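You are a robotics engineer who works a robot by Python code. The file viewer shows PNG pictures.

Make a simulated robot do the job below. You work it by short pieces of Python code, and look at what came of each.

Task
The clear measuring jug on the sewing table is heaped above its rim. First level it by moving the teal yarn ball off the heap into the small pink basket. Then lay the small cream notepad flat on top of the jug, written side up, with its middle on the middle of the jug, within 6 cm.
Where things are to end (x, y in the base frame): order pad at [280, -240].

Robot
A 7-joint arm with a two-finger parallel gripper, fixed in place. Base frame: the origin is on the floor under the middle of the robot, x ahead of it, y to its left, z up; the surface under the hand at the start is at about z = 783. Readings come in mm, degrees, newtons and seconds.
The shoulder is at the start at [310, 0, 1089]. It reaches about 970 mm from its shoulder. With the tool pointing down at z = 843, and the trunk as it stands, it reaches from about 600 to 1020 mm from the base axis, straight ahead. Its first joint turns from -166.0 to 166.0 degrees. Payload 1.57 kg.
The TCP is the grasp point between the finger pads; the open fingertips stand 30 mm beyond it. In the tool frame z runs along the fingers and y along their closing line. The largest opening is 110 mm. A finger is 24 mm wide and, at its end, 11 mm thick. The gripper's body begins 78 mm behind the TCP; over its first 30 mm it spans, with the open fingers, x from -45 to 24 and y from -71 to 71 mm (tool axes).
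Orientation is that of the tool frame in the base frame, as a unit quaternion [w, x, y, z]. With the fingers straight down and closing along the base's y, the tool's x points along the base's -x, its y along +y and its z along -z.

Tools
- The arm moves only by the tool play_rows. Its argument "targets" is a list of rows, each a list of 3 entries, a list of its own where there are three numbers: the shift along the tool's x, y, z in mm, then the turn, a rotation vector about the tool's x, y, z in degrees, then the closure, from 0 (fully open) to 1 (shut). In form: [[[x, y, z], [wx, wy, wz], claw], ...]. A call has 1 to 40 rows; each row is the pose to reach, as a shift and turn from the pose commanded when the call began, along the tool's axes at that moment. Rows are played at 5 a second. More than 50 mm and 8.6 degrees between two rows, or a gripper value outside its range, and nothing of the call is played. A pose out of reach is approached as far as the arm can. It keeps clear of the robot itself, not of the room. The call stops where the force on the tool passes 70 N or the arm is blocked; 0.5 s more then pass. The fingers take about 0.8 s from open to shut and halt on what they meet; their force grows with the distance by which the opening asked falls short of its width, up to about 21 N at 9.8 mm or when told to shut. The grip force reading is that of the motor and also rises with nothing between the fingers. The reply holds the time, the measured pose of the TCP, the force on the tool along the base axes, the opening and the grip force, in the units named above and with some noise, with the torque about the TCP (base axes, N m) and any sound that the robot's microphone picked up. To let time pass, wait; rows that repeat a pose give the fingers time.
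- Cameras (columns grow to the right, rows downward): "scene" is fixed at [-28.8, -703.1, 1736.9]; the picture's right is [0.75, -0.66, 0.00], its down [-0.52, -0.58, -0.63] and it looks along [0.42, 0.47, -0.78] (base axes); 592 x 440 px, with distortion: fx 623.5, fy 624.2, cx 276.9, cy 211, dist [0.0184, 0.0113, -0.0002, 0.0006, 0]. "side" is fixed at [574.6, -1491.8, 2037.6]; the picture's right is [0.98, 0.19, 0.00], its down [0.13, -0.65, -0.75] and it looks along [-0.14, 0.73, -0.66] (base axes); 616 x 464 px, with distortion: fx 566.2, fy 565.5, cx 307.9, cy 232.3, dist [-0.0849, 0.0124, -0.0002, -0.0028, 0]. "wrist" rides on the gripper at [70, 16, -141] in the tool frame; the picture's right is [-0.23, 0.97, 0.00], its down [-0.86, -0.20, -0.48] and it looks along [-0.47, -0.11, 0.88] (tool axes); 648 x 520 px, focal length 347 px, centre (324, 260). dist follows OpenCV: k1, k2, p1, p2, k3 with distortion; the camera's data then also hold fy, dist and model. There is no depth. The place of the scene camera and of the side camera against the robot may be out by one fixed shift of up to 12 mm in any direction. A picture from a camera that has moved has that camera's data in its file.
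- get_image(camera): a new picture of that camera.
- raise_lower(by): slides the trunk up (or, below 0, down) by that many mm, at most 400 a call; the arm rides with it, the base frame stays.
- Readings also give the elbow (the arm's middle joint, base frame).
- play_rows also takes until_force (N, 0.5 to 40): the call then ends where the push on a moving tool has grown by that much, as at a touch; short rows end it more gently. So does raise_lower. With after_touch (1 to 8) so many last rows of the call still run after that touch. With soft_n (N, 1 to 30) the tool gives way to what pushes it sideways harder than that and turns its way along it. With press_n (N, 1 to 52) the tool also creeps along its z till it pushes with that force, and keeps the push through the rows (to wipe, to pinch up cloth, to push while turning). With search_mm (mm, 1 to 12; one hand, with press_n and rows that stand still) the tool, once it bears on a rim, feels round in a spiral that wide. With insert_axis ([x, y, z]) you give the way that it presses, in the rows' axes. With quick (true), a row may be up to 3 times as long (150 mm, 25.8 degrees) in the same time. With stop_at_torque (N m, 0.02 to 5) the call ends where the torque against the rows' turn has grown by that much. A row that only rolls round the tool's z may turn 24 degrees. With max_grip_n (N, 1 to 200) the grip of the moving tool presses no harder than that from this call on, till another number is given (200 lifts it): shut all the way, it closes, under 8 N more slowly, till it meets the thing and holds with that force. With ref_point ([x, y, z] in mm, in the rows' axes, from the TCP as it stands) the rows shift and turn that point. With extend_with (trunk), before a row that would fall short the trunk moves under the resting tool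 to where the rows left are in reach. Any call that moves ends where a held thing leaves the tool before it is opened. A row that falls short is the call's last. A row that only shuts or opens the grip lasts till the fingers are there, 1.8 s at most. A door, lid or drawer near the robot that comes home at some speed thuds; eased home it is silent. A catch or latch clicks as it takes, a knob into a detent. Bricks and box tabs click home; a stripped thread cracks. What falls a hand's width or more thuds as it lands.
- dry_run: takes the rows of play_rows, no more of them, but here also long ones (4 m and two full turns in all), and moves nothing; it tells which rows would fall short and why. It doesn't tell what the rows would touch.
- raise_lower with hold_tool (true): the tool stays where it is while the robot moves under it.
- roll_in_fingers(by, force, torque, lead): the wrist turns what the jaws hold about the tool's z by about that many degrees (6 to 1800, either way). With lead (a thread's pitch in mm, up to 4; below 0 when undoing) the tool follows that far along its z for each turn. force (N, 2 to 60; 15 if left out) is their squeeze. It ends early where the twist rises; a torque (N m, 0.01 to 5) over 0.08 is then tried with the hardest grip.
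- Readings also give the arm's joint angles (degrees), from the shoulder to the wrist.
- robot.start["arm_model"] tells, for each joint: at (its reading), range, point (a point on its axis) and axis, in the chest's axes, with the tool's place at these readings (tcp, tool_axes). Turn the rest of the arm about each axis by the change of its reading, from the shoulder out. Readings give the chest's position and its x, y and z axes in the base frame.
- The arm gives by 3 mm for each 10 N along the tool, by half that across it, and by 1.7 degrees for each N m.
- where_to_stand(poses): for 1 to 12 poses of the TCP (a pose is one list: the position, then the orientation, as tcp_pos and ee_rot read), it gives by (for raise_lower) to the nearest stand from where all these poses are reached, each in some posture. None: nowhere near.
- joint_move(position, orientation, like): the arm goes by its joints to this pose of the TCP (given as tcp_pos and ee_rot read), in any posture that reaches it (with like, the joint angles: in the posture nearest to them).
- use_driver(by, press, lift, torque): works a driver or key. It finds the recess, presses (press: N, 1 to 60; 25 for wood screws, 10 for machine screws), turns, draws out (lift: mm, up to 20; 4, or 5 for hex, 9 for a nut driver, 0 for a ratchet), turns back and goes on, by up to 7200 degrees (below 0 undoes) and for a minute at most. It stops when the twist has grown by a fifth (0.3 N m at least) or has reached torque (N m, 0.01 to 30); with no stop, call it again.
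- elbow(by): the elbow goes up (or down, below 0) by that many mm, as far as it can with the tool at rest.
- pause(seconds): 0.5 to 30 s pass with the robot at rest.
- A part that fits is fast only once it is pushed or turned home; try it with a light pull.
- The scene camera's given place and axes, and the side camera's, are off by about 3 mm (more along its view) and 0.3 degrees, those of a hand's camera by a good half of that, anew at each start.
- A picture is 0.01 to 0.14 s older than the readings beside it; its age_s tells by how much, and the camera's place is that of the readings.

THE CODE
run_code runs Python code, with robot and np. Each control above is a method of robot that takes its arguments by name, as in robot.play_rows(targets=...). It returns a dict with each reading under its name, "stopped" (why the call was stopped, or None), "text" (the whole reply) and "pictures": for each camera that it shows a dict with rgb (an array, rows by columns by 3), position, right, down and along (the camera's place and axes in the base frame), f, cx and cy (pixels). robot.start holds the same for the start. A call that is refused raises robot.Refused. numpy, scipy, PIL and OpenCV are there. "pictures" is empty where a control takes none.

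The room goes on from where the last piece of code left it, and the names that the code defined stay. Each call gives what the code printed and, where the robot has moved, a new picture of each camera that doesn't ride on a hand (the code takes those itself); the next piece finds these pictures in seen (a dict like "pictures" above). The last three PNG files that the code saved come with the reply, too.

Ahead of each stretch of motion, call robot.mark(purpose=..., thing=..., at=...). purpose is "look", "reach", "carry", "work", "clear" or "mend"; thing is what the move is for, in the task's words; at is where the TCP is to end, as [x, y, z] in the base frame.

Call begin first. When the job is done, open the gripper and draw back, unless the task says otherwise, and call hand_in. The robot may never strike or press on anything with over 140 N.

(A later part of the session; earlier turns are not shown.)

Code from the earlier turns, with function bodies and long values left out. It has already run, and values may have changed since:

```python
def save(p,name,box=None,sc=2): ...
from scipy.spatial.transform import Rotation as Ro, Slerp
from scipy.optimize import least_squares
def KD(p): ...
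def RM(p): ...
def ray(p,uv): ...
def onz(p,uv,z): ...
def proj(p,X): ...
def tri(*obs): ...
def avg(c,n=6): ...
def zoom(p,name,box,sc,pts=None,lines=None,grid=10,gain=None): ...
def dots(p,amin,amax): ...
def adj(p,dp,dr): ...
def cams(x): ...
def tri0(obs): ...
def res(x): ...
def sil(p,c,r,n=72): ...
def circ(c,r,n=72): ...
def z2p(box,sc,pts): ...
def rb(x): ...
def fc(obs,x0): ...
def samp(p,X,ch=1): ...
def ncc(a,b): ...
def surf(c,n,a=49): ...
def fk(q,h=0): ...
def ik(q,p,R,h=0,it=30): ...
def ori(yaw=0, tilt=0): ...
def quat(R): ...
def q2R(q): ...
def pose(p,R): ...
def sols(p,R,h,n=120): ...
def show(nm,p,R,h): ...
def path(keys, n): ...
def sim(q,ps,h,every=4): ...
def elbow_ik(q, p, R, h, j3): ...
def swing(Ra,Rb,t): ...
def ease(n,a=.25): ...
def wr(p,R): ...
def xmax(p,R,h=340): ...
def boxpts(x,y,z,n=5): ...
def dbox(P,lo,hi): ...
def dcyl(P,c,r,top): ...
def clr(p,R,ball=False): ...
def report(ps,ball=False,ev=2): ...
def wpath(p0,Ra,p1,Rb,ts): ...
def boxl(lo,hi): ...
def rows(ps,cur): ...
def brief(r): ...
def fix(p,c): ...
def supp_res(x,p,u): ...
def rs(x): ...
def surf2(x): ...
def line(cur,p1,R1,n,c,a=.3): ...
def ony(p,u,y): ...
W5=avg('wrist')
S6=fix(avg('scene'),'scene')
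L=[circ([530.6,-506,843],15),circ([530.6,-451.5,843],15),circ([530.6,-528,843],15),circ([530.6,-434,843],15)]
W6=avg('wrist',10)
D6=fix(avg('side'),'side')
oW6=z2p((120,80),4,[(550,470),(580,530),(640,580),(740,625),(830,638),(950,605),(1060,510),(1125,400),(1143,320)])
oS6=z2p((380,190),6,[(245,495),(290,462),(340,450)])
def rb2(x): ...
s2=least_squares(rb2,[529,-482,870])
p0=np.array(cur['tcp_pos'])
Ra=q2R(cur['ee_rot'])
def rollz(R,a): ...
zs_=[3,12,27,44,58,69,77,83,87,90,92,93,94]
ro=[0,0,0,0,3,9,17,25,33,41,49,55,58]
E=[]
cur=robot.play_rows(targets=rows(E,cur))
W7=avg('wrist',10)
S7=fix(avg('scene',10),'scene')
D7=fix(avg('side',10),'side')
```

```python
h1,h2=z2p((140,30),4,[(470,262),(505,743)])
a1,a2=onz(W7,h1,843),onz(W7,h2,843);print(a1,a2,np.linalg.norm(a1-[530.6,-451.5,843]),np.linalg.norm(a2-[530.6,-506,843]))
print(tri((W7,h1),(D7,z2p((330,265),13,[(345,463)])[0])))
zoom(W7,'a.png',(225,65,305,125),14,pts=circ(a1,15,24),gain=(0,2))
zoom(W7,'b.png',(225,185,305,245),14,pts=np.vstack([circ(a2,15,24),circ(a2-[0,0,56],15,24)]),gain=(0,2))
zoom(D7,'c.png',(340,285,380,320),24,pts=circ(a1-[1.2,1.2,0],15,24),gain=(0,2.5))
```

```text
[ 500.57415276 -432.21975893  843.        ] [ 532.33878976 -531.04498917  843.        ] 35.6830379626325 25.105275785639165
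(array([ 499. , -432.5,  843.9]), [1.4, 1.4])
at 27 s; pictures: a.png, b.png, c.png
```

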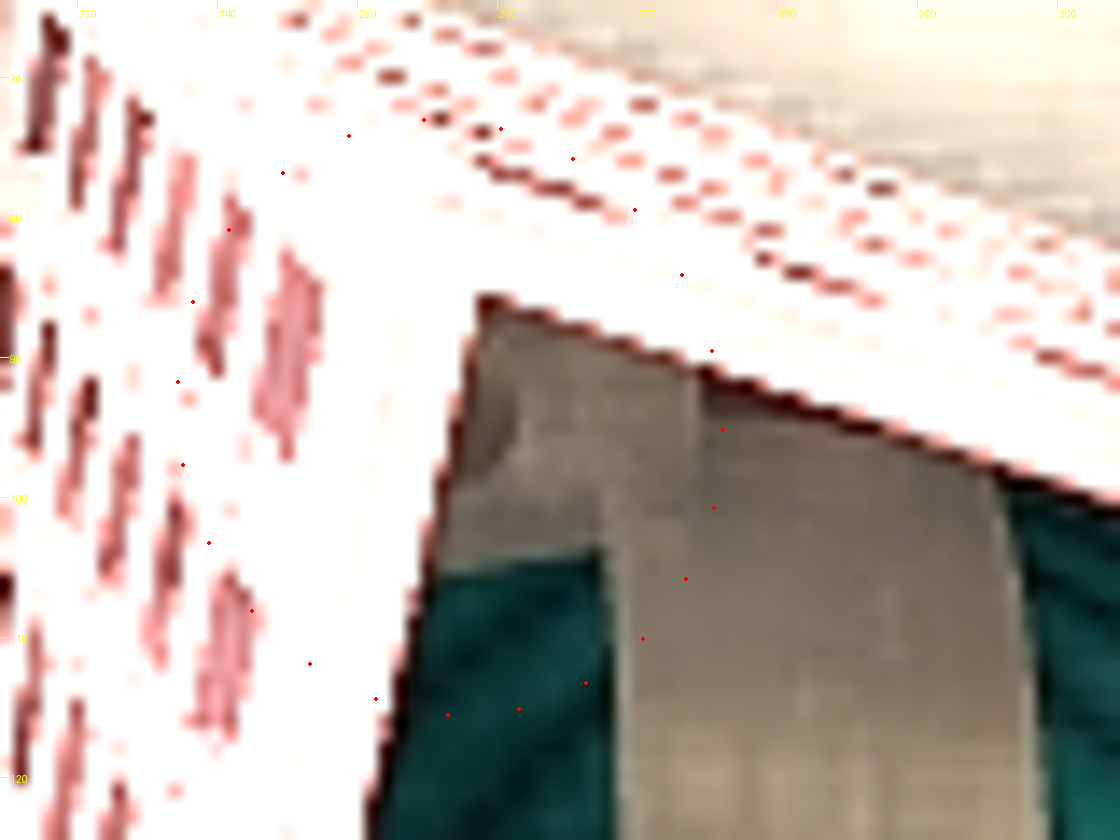

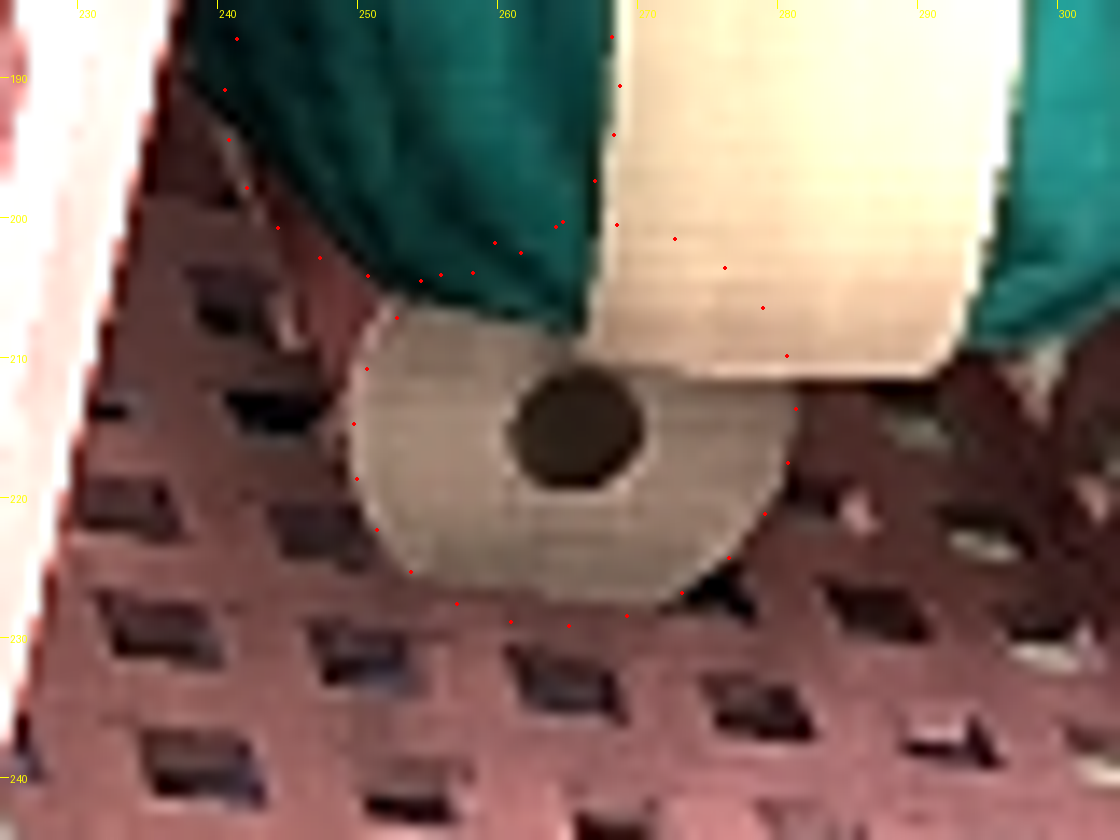

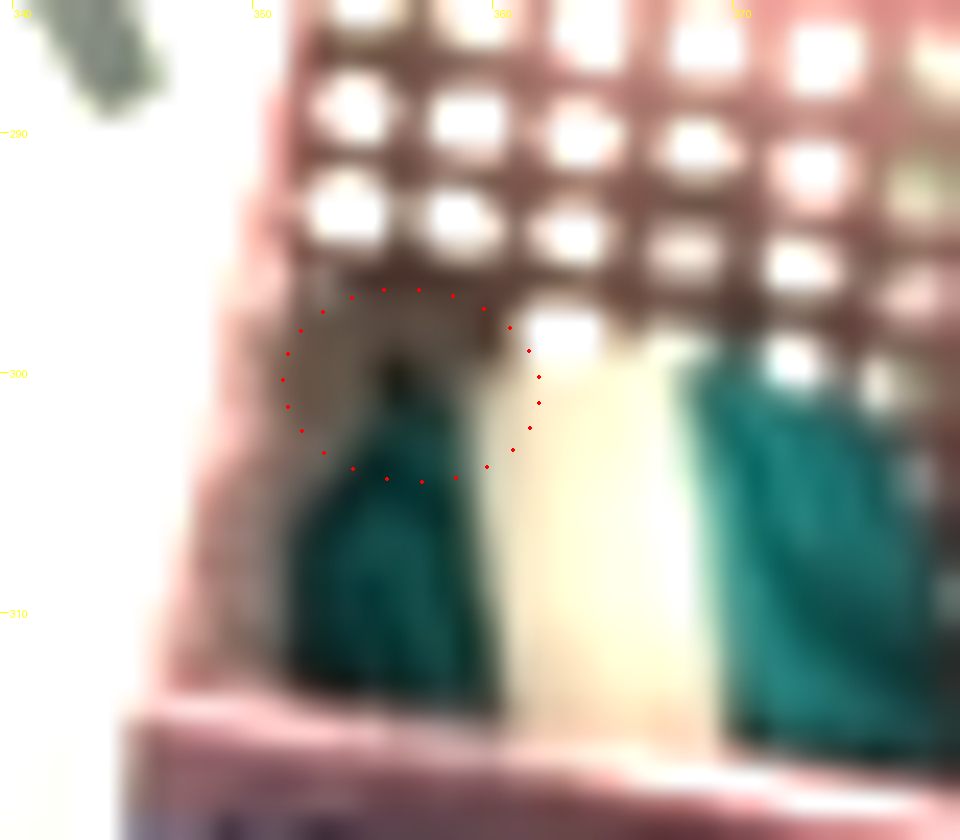

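```python
p0=np.array(cur['tcp_pos']);Ra=q2R(cur['ee_rot']);Rp=ori(-180,0);ppad=np.array([105.6,-81.6,848.])
def bez(P,t):
    P=[np.array(p,float) for p in P]
    while len(P)>1:P=[a*(1-t)+b*t for a,b in zip(P[:-1],P[1:])]
    return P[0]
def arcl(P,ts):
    u=np.linspace(0,1,300);X=np.array([bez(P,t) for t in u]);s=np.r_[0,np.cumsum(np.linalg.norm(np.diff(X,axis=0),axis=1))];s/=s[-1]
    return [bez(P,np.interp(t,s,u)) for t in ts]
ts=ease(24,.22)
Pp=arcl([p0,[400,-335,1012],[230,-190,1010],[108,-84,990],ppad],ts)
F=[(p,swing(Ra,Rp,min(1,t/.93))) for p,t in zip(Pp,ts)]
report(F,False,1);q=sim(np.array(cur['joint angles']),F+[(ppad-[0,0,34],Rp)],340,2)
print(robot.dry_run(targets=rows([(p,R,0) for p,R in F+[(ppad-[0,0,34],Rp),(ppad+[10,-10,80],Rp),([190,-160,980],Rp),([280,-241,980],Rp),([280,-241,958],Rp),([280,-241,1010],Rp)]],cur))['text'])
print(max(np.degrees(Ro.from_matrix(a[1].T@b[1]).magnitude()) for a,b in zip(F[:-1],F[1:])))
```

```text
0 [ 504 -464 1009] {'mach': 39, 'lever': 134, 'can': 28, 'jug': 226, 'bask': 50, 'wall': 110, 'elbow': 619}
1 [ 498 -456 1010] {'mach': 34, 'lever': 129, 'can': 23, 'jug': 223, 'bask': 52, 'wall': 115, 'elbow': 621}
2 [ 488 -444 1010] {'mach': 30, 'lever': 118, 'can': 18, 'jug': 212, 'bask': 57, 'wall': 124, 'elbow': 623}
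3 [ 473 -427 1010] {'mach': 25, 'lever': 104, 'can': 15, 'jug': 185, 'bask': 66, 'wall': 138, 'elbow': 626}
4 [ 454 -406 1010] {'mach': 15, 'lever': 85, 'can': 19, 'jug': 150, 'bask': 82, 'wall': 156, 'elbow': 628}
5 [ 431 -382 1010] {'mach': 33, 'lever': 68, 'can': 35, 'jug': 111, 'bask': 89, 'wall': 179, 'elbow': 628}
6 [ 407 -358 1010] {'mach': 66, 'lever': 66, 'can': 56, 'jug': 74, 'bask': 95, 'wall': 204, 'elbow': 627}
7 [ 383 -334 1009] {'mach': 92, 'lever': 85, 'can': 81, 'jug': 44, 'bask': 107, 'wall': 227, 'elbow': 623}
8 [ 359 -310 1008] {'mach': 109, 'lever': 112, 'can': 108, 'jug': 36, 'bask': 122, 'wall': 251, 'elbow': 618}
9 [ 335 -287 1006] {'mach': 117, 'lever': 136, 'can': 137, 'jug': 36, 'bask': 143, 'wall': 277, 'elbow': 609}
10 [ 311 -264 1004] {'mach': 131, 'lever': 135, 'can': 167, 'jug': 35, 'bask': 168, 'wall': 304, 'elbow': 598}
11 [ 286 -241 1001] {'mach': 149, 'lever': 137, 'can': 198, 'jug': 34, 'bask': 197, 'wall': 332, 'elbow': 583}
12 [ 261 -219  997] {'mach': 167, 'lever': 147, 'can': 231, 'jug': 40, 'bask': 228, 'wall': 354, 'elbow': 566}
13 [ 237 -197  992] {'mach': 187, 'lever': 164, 'can': 264, 'jug': 39, 'bask': 259, 'wall': 370, 'elbow': 545}
14 [ 212 -175  985] {'mach': 209, 'lever': 184, 'can': 298, 'jug': 31, 'bask': 290, 'wall': 388, 'elbow': 522}
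15 [ 188 -154  975] {'mach': 235, 'lever': 209, 'can': 333, 'jug': 22, 'bask': 322, 'wall': 407, 'elbow': 499}
16 [ 164 -133  963] {'mach': 265, 'lever': 238, 'can': 361, 'jug': 32, 'bask': 354, 'wall': 426, 'elbow': 478}
17 [ 143 -114  945] {'mach': 292, 'lever': 263, 'can': 375, 'jug': 64, 'bask': 386, 'wall': 446, 'elbow': 461}
18 [124 -98 922] {'mach': 309, 'lever': 281, 'can': 387, 'jug': 94, 'bask': 413, 'wall': 464, 'elbow': 451}
19 [113 -88 898] {'mach': 320, 'lever': 292, 'can': 394, 'jug': 112, 'bask': 412, 'wall': 476, 'elbow': 447}
20 [108 -84 876] {'mach': 326, 'lever': 298, 'can': 399, 'jug': 112, 'bask': 412, 'wall': 481, 'elbow': 446}
21 [106 -82 861] {'mach': 328, 'lever': 301, 'can': 401, 'jug': 106, 'bask': 411, 'wall': 483, 'elbow': 445}
22 [106 -82 851] {'mach': 328, 'lever': 302, 'can': 402, 'jug': 101, 'bask': 410, 'wall': 484, 'elbow': 445}
23 [106 -82 848] {'mach': 329, 'lever': 302, 'can': 402, 'jug': 99, 'bask': 410, 'wall': 484, 'elbow': 445}
1 [ 498 -456 1010] [ 33  90 120 104 -68 -77 -83] el [ 610 -237 1408] wr [ 413 -456 1237] 0.0
3 [ 473 -427 1010] [ 32  91 121 111 -68 -77 -81] el [ 614 -233 1413] wr [ 394 -427 1240] 0.0
5 [ 431 -382 1010] [ 33  91 123 120 -66 -77 -77] el [ 613 -234 1417] wr [ 361 -381 1243] 0.0
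7 [ 383 -334 1009] [ 35  91 125 129 -64 -77 -74] el [ 605 -245 1414] wr [ 323 -334 1244] 0.0
9 [ 335 -287 1006] [ 39  89 128 136 -61 -78 -72] el [ 586 -265 1402] wr [ 284 -287 1244] 0.0
11 [ 286 -241 1001] [ 46  86 130 142 -57 -79 -71] el [ 552 -293 1379] wr [ 245 -241 1241] 0.0
13 [ 237 -197  992] [ 55  81 132 144 -53 -81 -70] el [ 502 -322 1346] wr [ 206 -197 1233] 0.0
15 [ 188 -154  975] [ 65  75 134 144 -49 -83 -67] el [ 437 -342 1307] wr [ 167 -153 1218] 0.0
17 [ 143 -114  945] [ 76  69 135 140 -44 -83 -63] el [ 369 -345 1269] wr [ 132 -114 1188] 0.0
19 [113 -88 898] [ 83  65 139 133 -38 -78 -55] el [ 323 -336 1242] wr [ 112  -88 1141] 0.0
21 [106 -82 861] [ 85  62 141 127 -35 -75 -53] el [ 313 -325 1223] wr [ 106  -82 1104] 0.0
23 [106 -82 848] [ 85  61 142 125 -35 -73 -53] el [ 312 -321 1217] wr [ 106  -82 1091] 0.0
24 [106 -82 814] [ 86  58 143 119 -33 -70 -52] el [ 311 -311 1203] wr [ 106  -82 1057] 0.0
every row is in reach
7.072196031516531
at 27 s; pictures: scene, side
```

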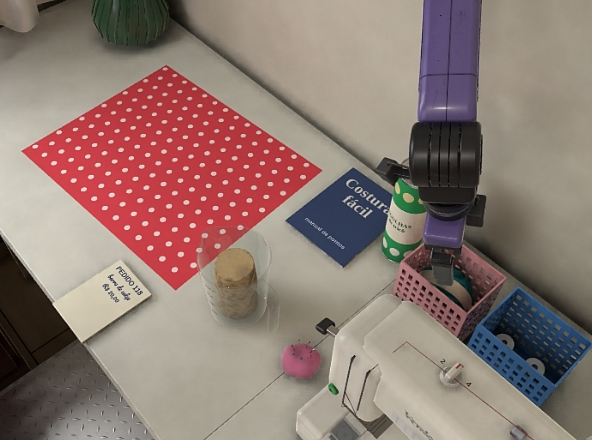

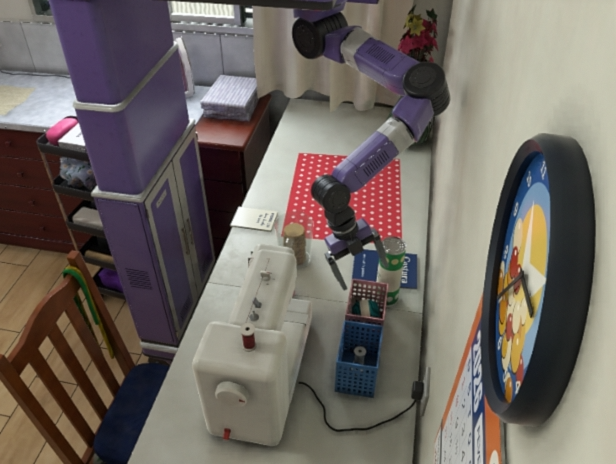

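```python
Pp=arcl([p0,[388,-335,1016],[228,-190,1008],[108,-84,992],ppad],ts)
F=[(p,swing(Ra,Rp,min(1,t/.93))) for p,t in zip(Pp,ts)]
cl=[clr(p,R) for p,R in F];print({k:int(min(c[k] for c in cl)) for k in cl[0]})
robot.mark(purpose='reach',thing='small cream notepad',at=[106,-82,814])
cur=robot.play_rows(targets=rows([(p,R,0) for p,R in F],cur));brief(cur)
W8=avg('wrist',10);S8=fix(avg('scene',6),'scene');D8=fix(avg('side'),'side')
PL=[[[36.2,-31.8,793],[36,-131.4,793],[175.1,-131.6,793],[175.2,-31.7,793],[36.2,-31.8,793]]]
zoom(W8,'a.png',(120,20,520,350),4,grid=20,lines=PL);zoom(S8,'b.png',(10,170,200,370),6,grid=20)
```

```text
{'mach': 13, 'lever': 63, 'can': 17, 'jug': 23, 'bask': 50, 'wall': 110, 'elbow': 445}
{'stopped': None, 'time_s': 32.5, 'tcp_pos': [101.1, -84.4, 847.6], 'ee_rot': [0.001, 1.0, 0.0, 0.002], 'force': [0.2, 0.1, -0.6], 'moment': [-0.01, 0.0, 0.02], 'width': 109.9, 'gripper_force': 0.1, 'joint angles': [85.9, 61.2, 140.7, 124.3, -35.5, -73.4, -52.8], 'elbow': [309.2, -319.3, 1217.7], "joints allow a turn about the tool's z of": [240.0, -160.0], 'trunk travel left (down, up)': [-604.0, 6.0], 'chest position': [309.9, -0.3, 1428.1]}
at 33 s; pictures: scene, side, a.png, b.png
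```

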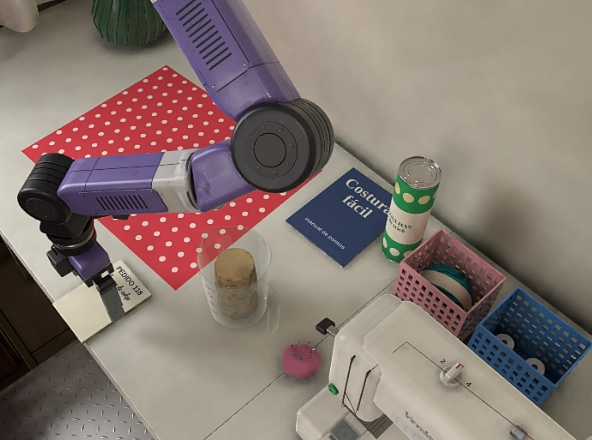

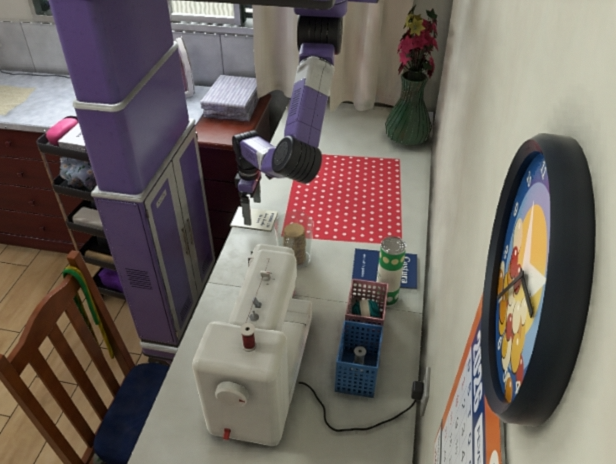

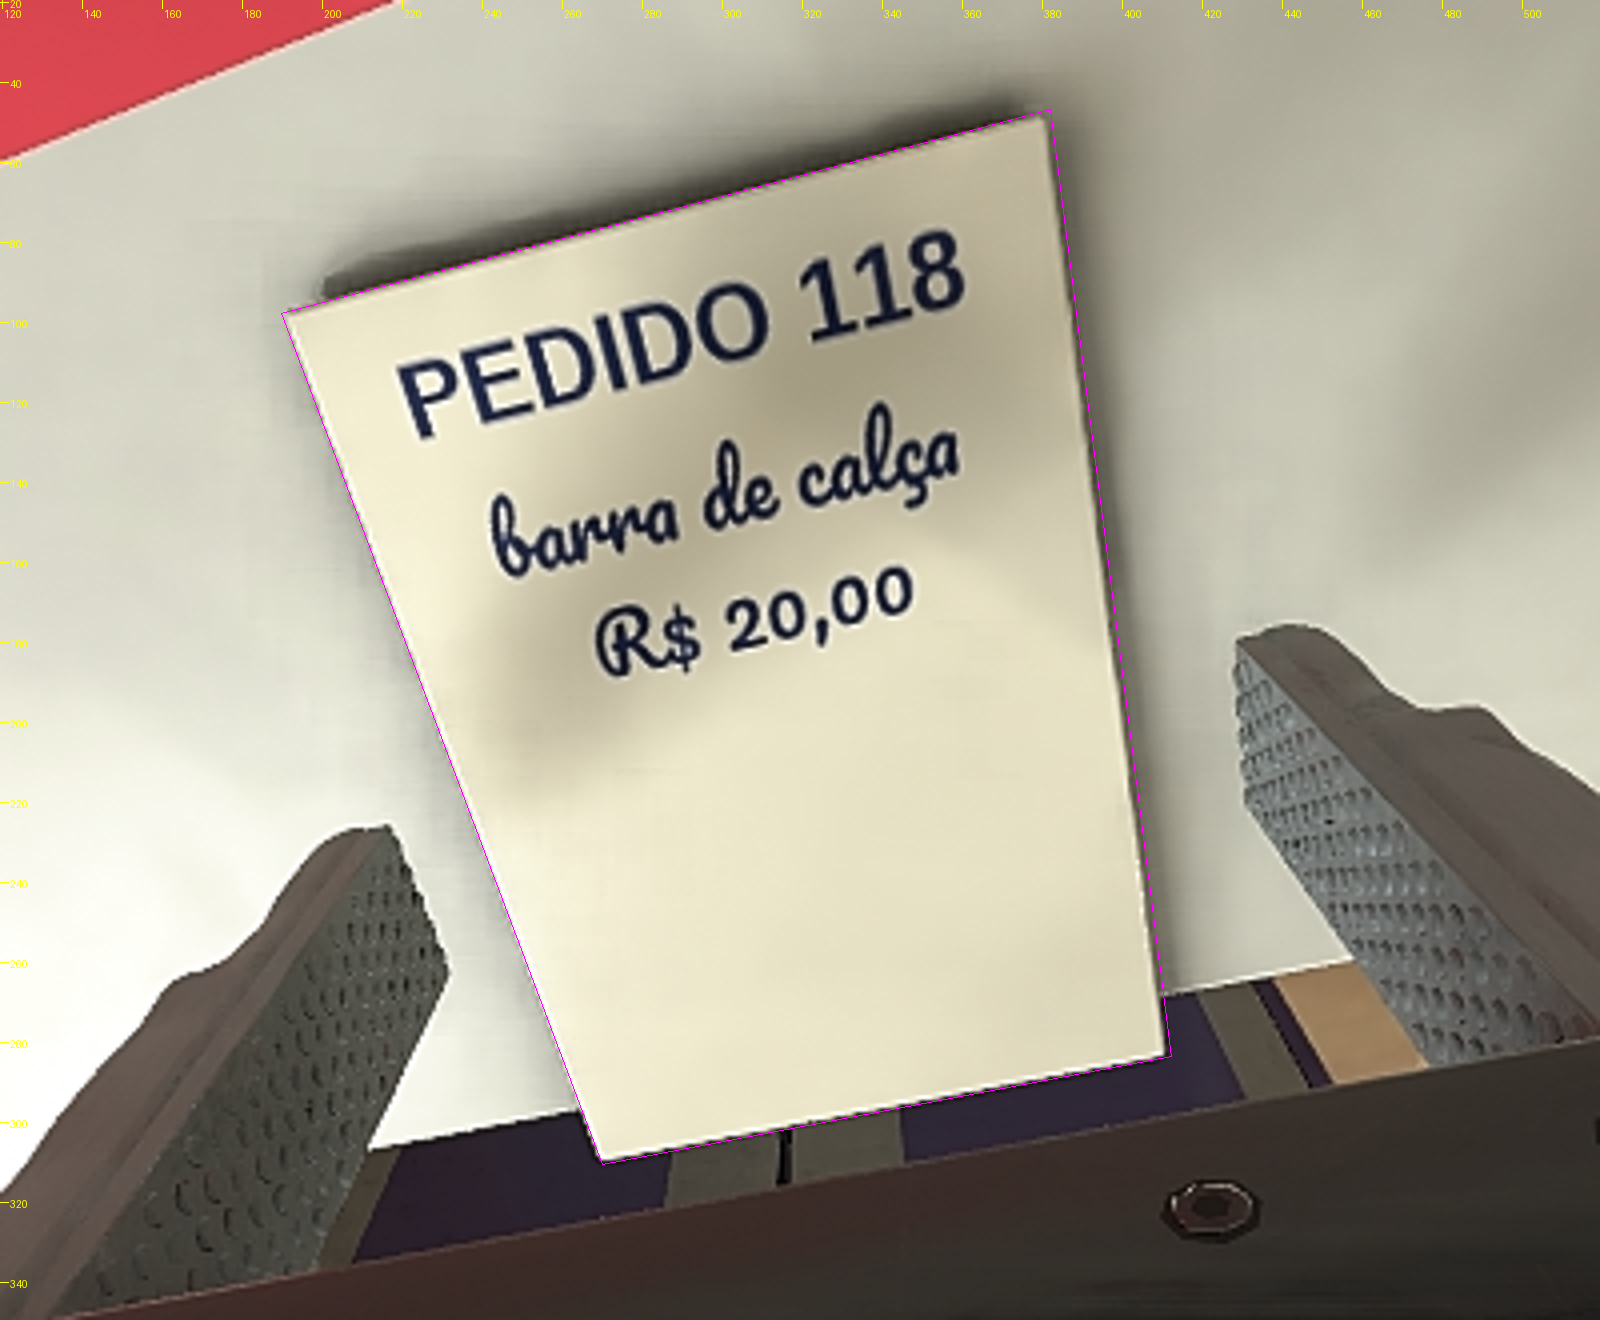

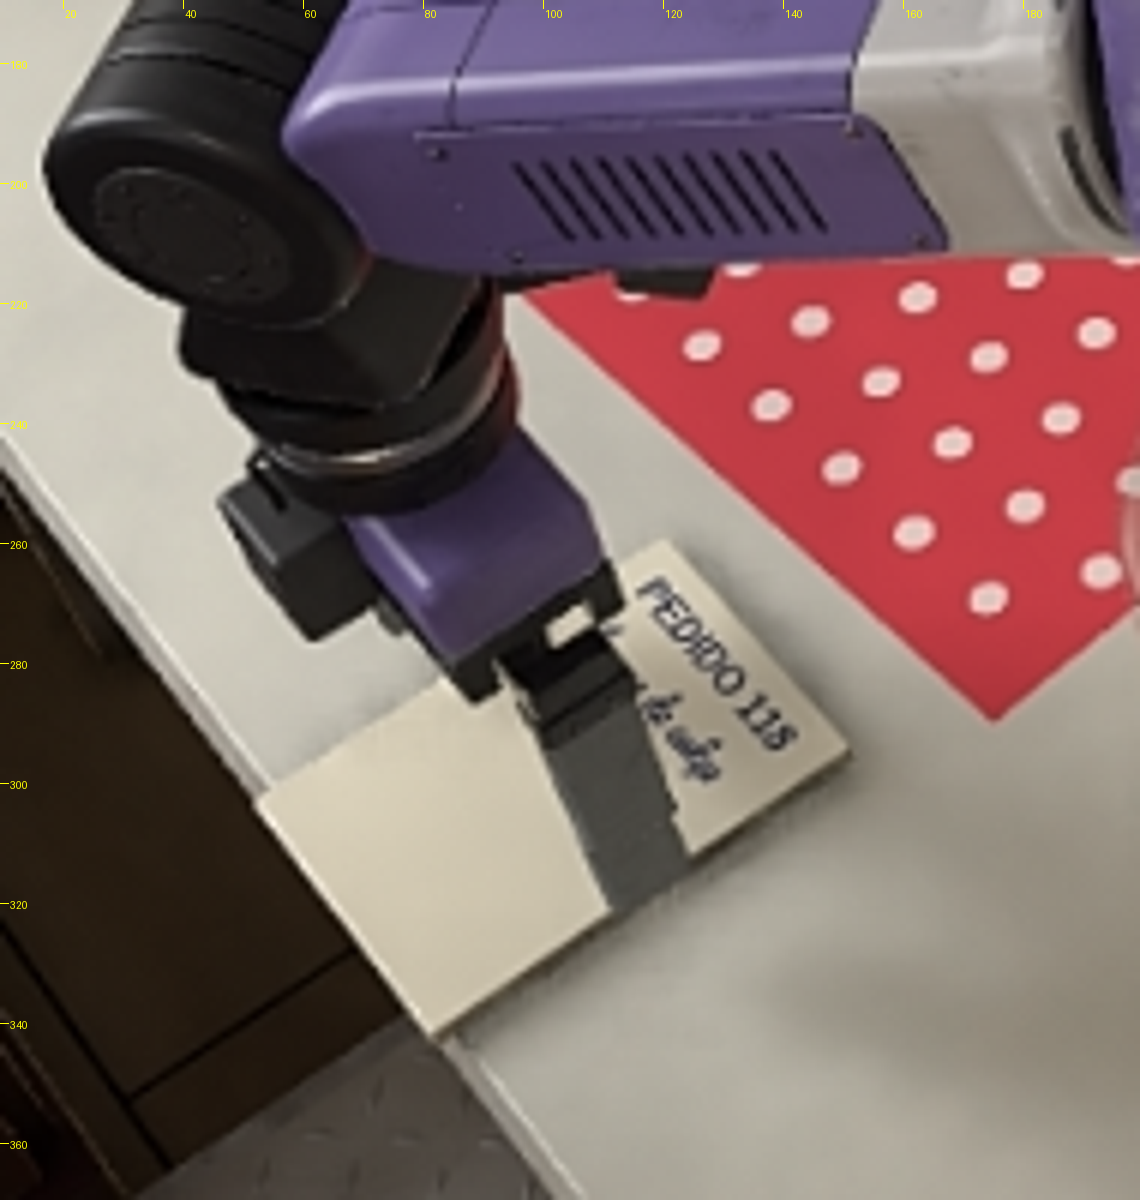

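```python
rd=[robot.get_image(camera='wrist') for i in range(4)]
print([r.get('tcp_pos') for r in rd],[r['pictures']['wrist']['position'] for r in rd],W8['position'])
p0=np.array(cur['tcp_pos']);Ra=q2R(cur['ee_rot'])
cs=np.array([onz(W8,u,792) for u in z2p((120,20),4,[(286,316),(1044,116),(1165,1053),(603,1161)])]);print(cs.round(1),cs.mean(0))
print('cam in tool',Ra.T@(W8['position']-p0))
print('pad in tool',((cs-p0)@Ra).round(1))
```

```text
[None, None, None, None] [array([ 170.8, -101.5,  990.6]), array([ 170.8, -101.5,  990.6]), array([ 170.8, -101.5,  990.6]), array([ 170.8, -101.5,  990.6])] [ 170.8 -101.5  990.6]
[[ 174.8  -31.7  792. ]
 [ 174.7 -130.9  792. ]
 [  36.2 -130.6  792. ]
 [  36.1  -31.7  792. ]] [105.4709384  -81.24275722 792.        ]
cam in tool [  70.27137114   17.38568557 -142.68557157]
pad in tool [[ 73.5 -52.8  55.8]
 [ 73.4  46.4  56. ]
 [-65.1  46.1  55.4]
 [-65.2 -52.8  55.2]]
at 33 s; pictures: none, as the robot has not moved
```

```python
robot.mark(purpose='reach',thing='small cream notepad',at=[105,-81,814])
T=[[[4*s,-3.6*s,z],[0,0,0],0] for s,z in[(.4,3),(.85,8),(1,13),(1,18),(1,23),(1,27),(1,30),(1,32)]+[(1,z) for z in np.arange(33,40.1,.8)]]
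T.append([[0,0,-1.5],[0,0,0],0])
cur=robot.play_rows(targets=T,until_force=2.5,after_touch=1);print(cur['text'])
W9=avg('wrist',6);S9=fix(avg('scene',6),'scene')
zoom(W9,'a.png',(120,20,520,350),4,grid=20);zoom(S9,'b.png',(40,245,170,360),9)
```

```text
time_s: 36.3
tcp_pos: [104.2, -86.8, 852.8]
ee_rot: [0.001, 1.0, 0.0, 0.001]
force: [0.6, -0.2, 0.1]
moment: [0.0, 0.02, 0.03]
width: 109.9
gripper_force: 0.1
joint angles: [85.2, 61.8, 140.7, 125.4, -35.6, -73.8, -52.8]
elbow: [313.3, -323.8, 1223.9]
joints allow a turn about the tool's z of: [240.0, -160.0]
a touch in row 13; it went on from row 18
trunk travel left (down, up): [-604.0, 6.0]
chest position: [309.9, -0.3, 1428.1]
chest axes: [[1.0, 0.0, -0.0001], [0.0, 1.0, 0.0004], [0.0001, -0.0004, 1.0]]
at 36 s; pictures: scene, side, a.png, b.png
```

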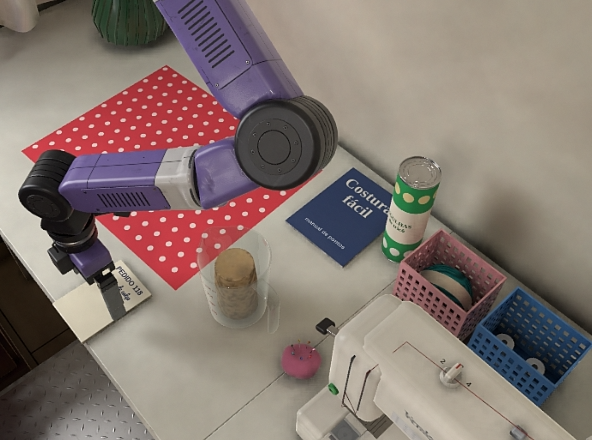

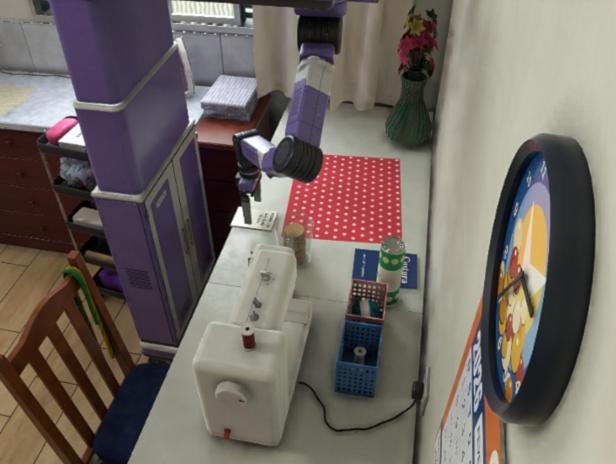

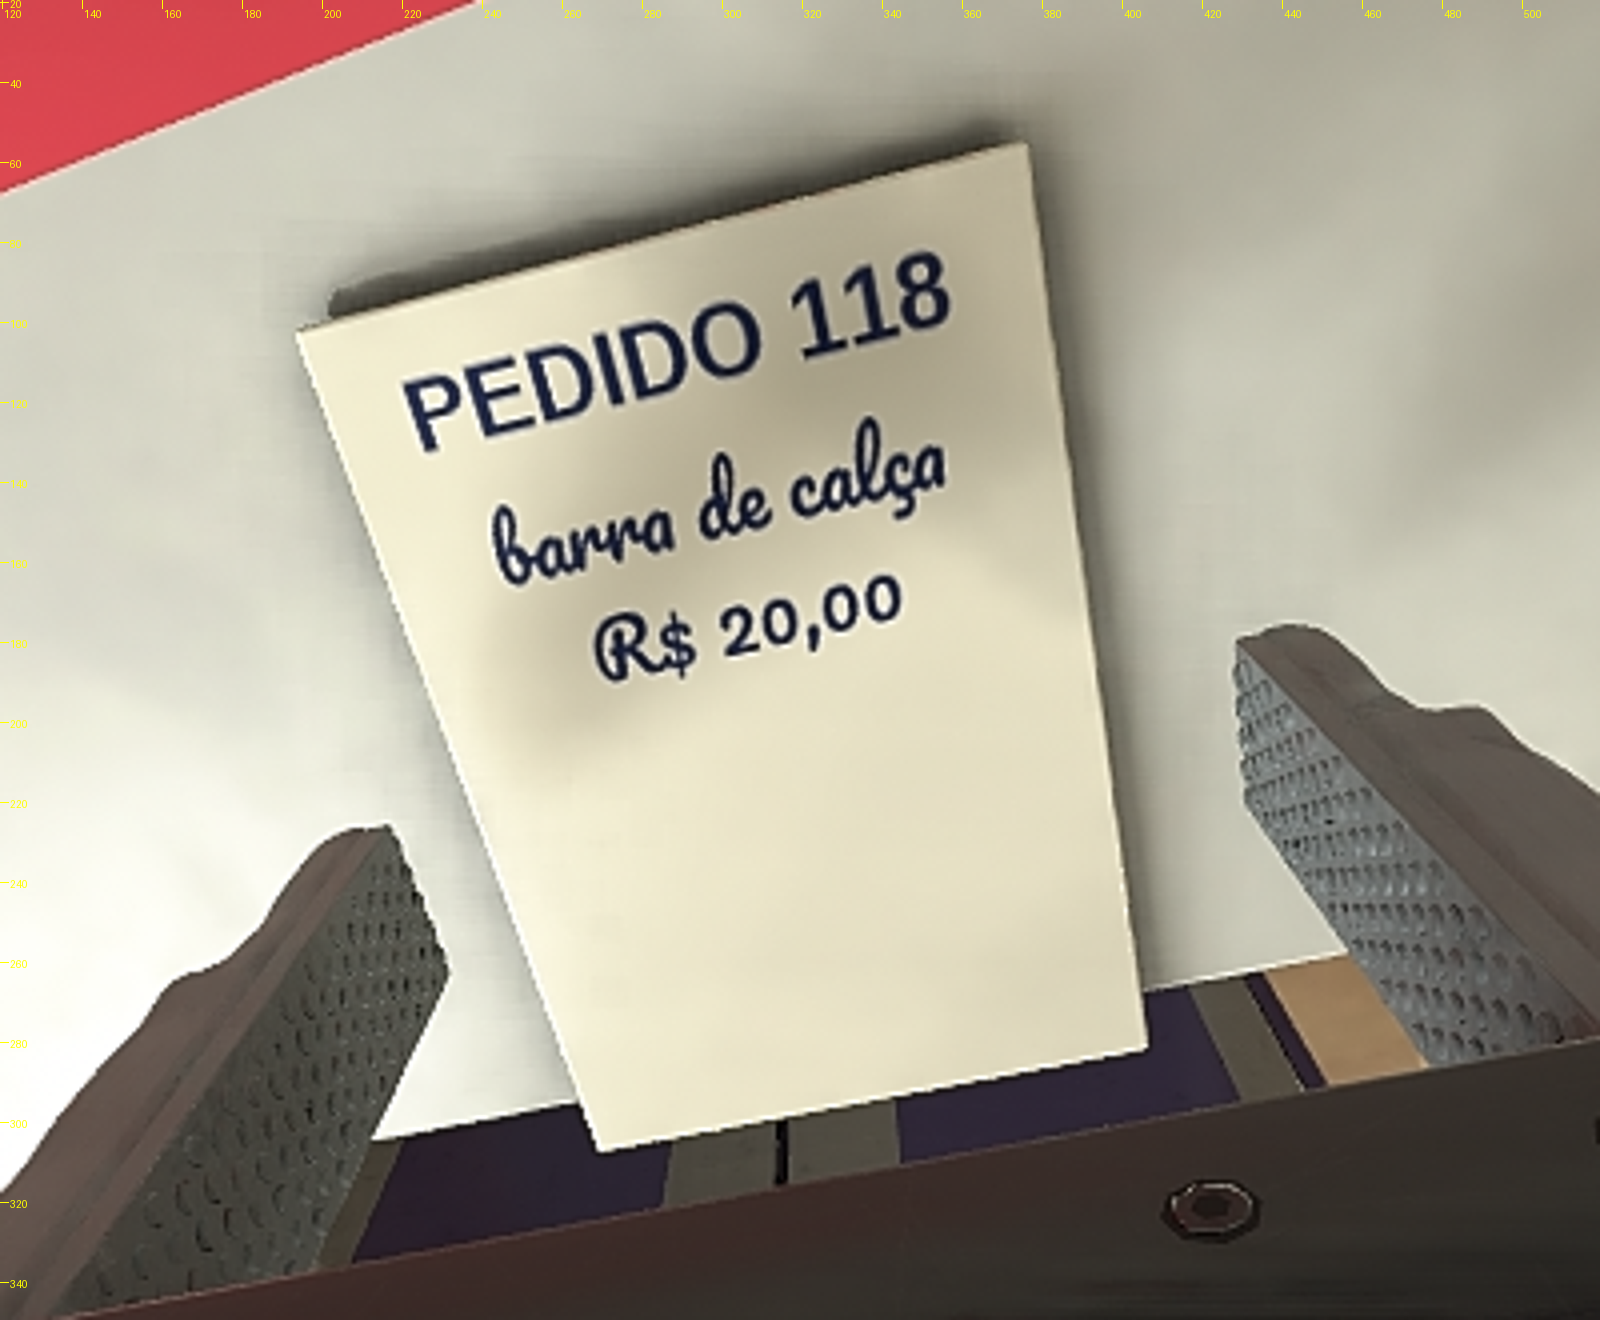

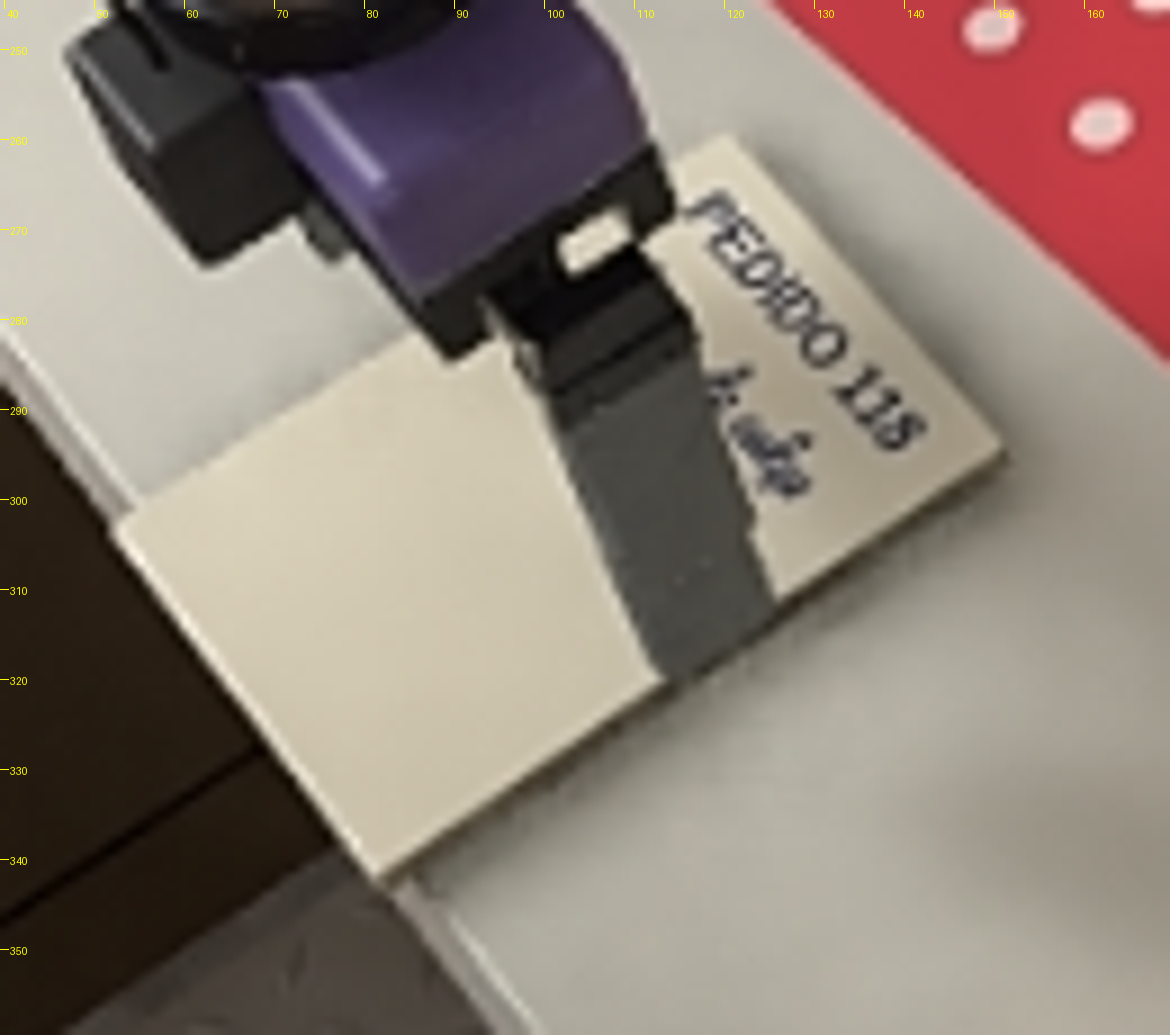

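```python
Ra=q2R(cur['ee_rot'])
cs=np.array([onz(W9,u,792) for u in z2p((120,20),4,[(296,330),(1027,142),(1148,1048),(598,1153)])])
off=(cs.mean(0)-W9['position'])@Ra+[70,16,-141];print(cs.mean(0),off)
dx,dy=float(off[0]),float(off[1]+.8)
robot.mark(purpose='mend',thing='small cream notepad',at=[105,-81,814])
T=[[[dx*s,dy*s,z],[0,0,0],0] for s,z in[(.4,3),(.85,9),(1,16),(1,23),(1,29),(1,34),(1,37),(1,38.7)]]
cur=robot.play_rows(targets=T,until_force=3);brief(cur)
if cur['stopped'] is None and cur['tcp_pos'][2]<816:
    robot.mark(purpose='reach',thing='small cream notepad',at=cur['tcp_pos'])
    cur=robot.play_rows(targets=[[[0,0,0],[0,0,0],1]],max_grip_n=14);brief(cur)
W9=avg('wrist',6);S9=fix(avg('scene',6),'scene')
zoom(W9,'a.png',(120,20,520,350),4,grid=20);zoom(S9,'b.png',(40,245,170,360),9)
```

```text
[107.67025698 -80.37854303 792.        ] [ 2.0630371  -6.52867685 62.51988316]
{'stopped': None, 'time_s': 38.5, 'tcp_pos': [105.2, -78.6, 815.0], 'ee_rot': [0.001, 1.0, 0.0, 0.002], 'force': [-0.2, -0.7, 0.5], 'moment': [-0.02, -0.02, 0.0], 'width': 109.9, 'gripper_force': 0.0, 'joint angles': [85.8, 58.2, 143.1, 119.4, -32.8, -70.8, -52.1], 'elbow': [310.7, -309.2, 1203.6], "joints allow a turn about the tool's z of": [230.0, -160.0], 'trunk travel left (down, up)': [-604.0, 6.0], 'chest position': [309.9, -0.2, 1427.9]}
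{'stopped': None, 'time_s': 39.8, 'tcp_pos': [105.7, -78.5, 815.4], 'ee_rot': [0.0, 1.0, -0.001, 0.001], 'force': [-1.1, 0.8, 1.9], 'mean force': [-0.11, 0.22, 0.3], 'moment': [0.06, -0.07, -0.04], 'width': 99.5, 'gripper_force': 12.2, 'joint angles': [85.6, 58.2, 143.2, 119.5, -32.8, -70.7, -52.1], 'elbow': [311.4, -308.8, 1200.6], "joints allow a turn about the tool's z of": [230.0, -160.0], 'trunk travel left (down, up)': [-604.0, 6.0], 'chest position': [309.9, -0.3, 1428.0]}
at 40 s; pictures: scene, side, a.png, b.png
```

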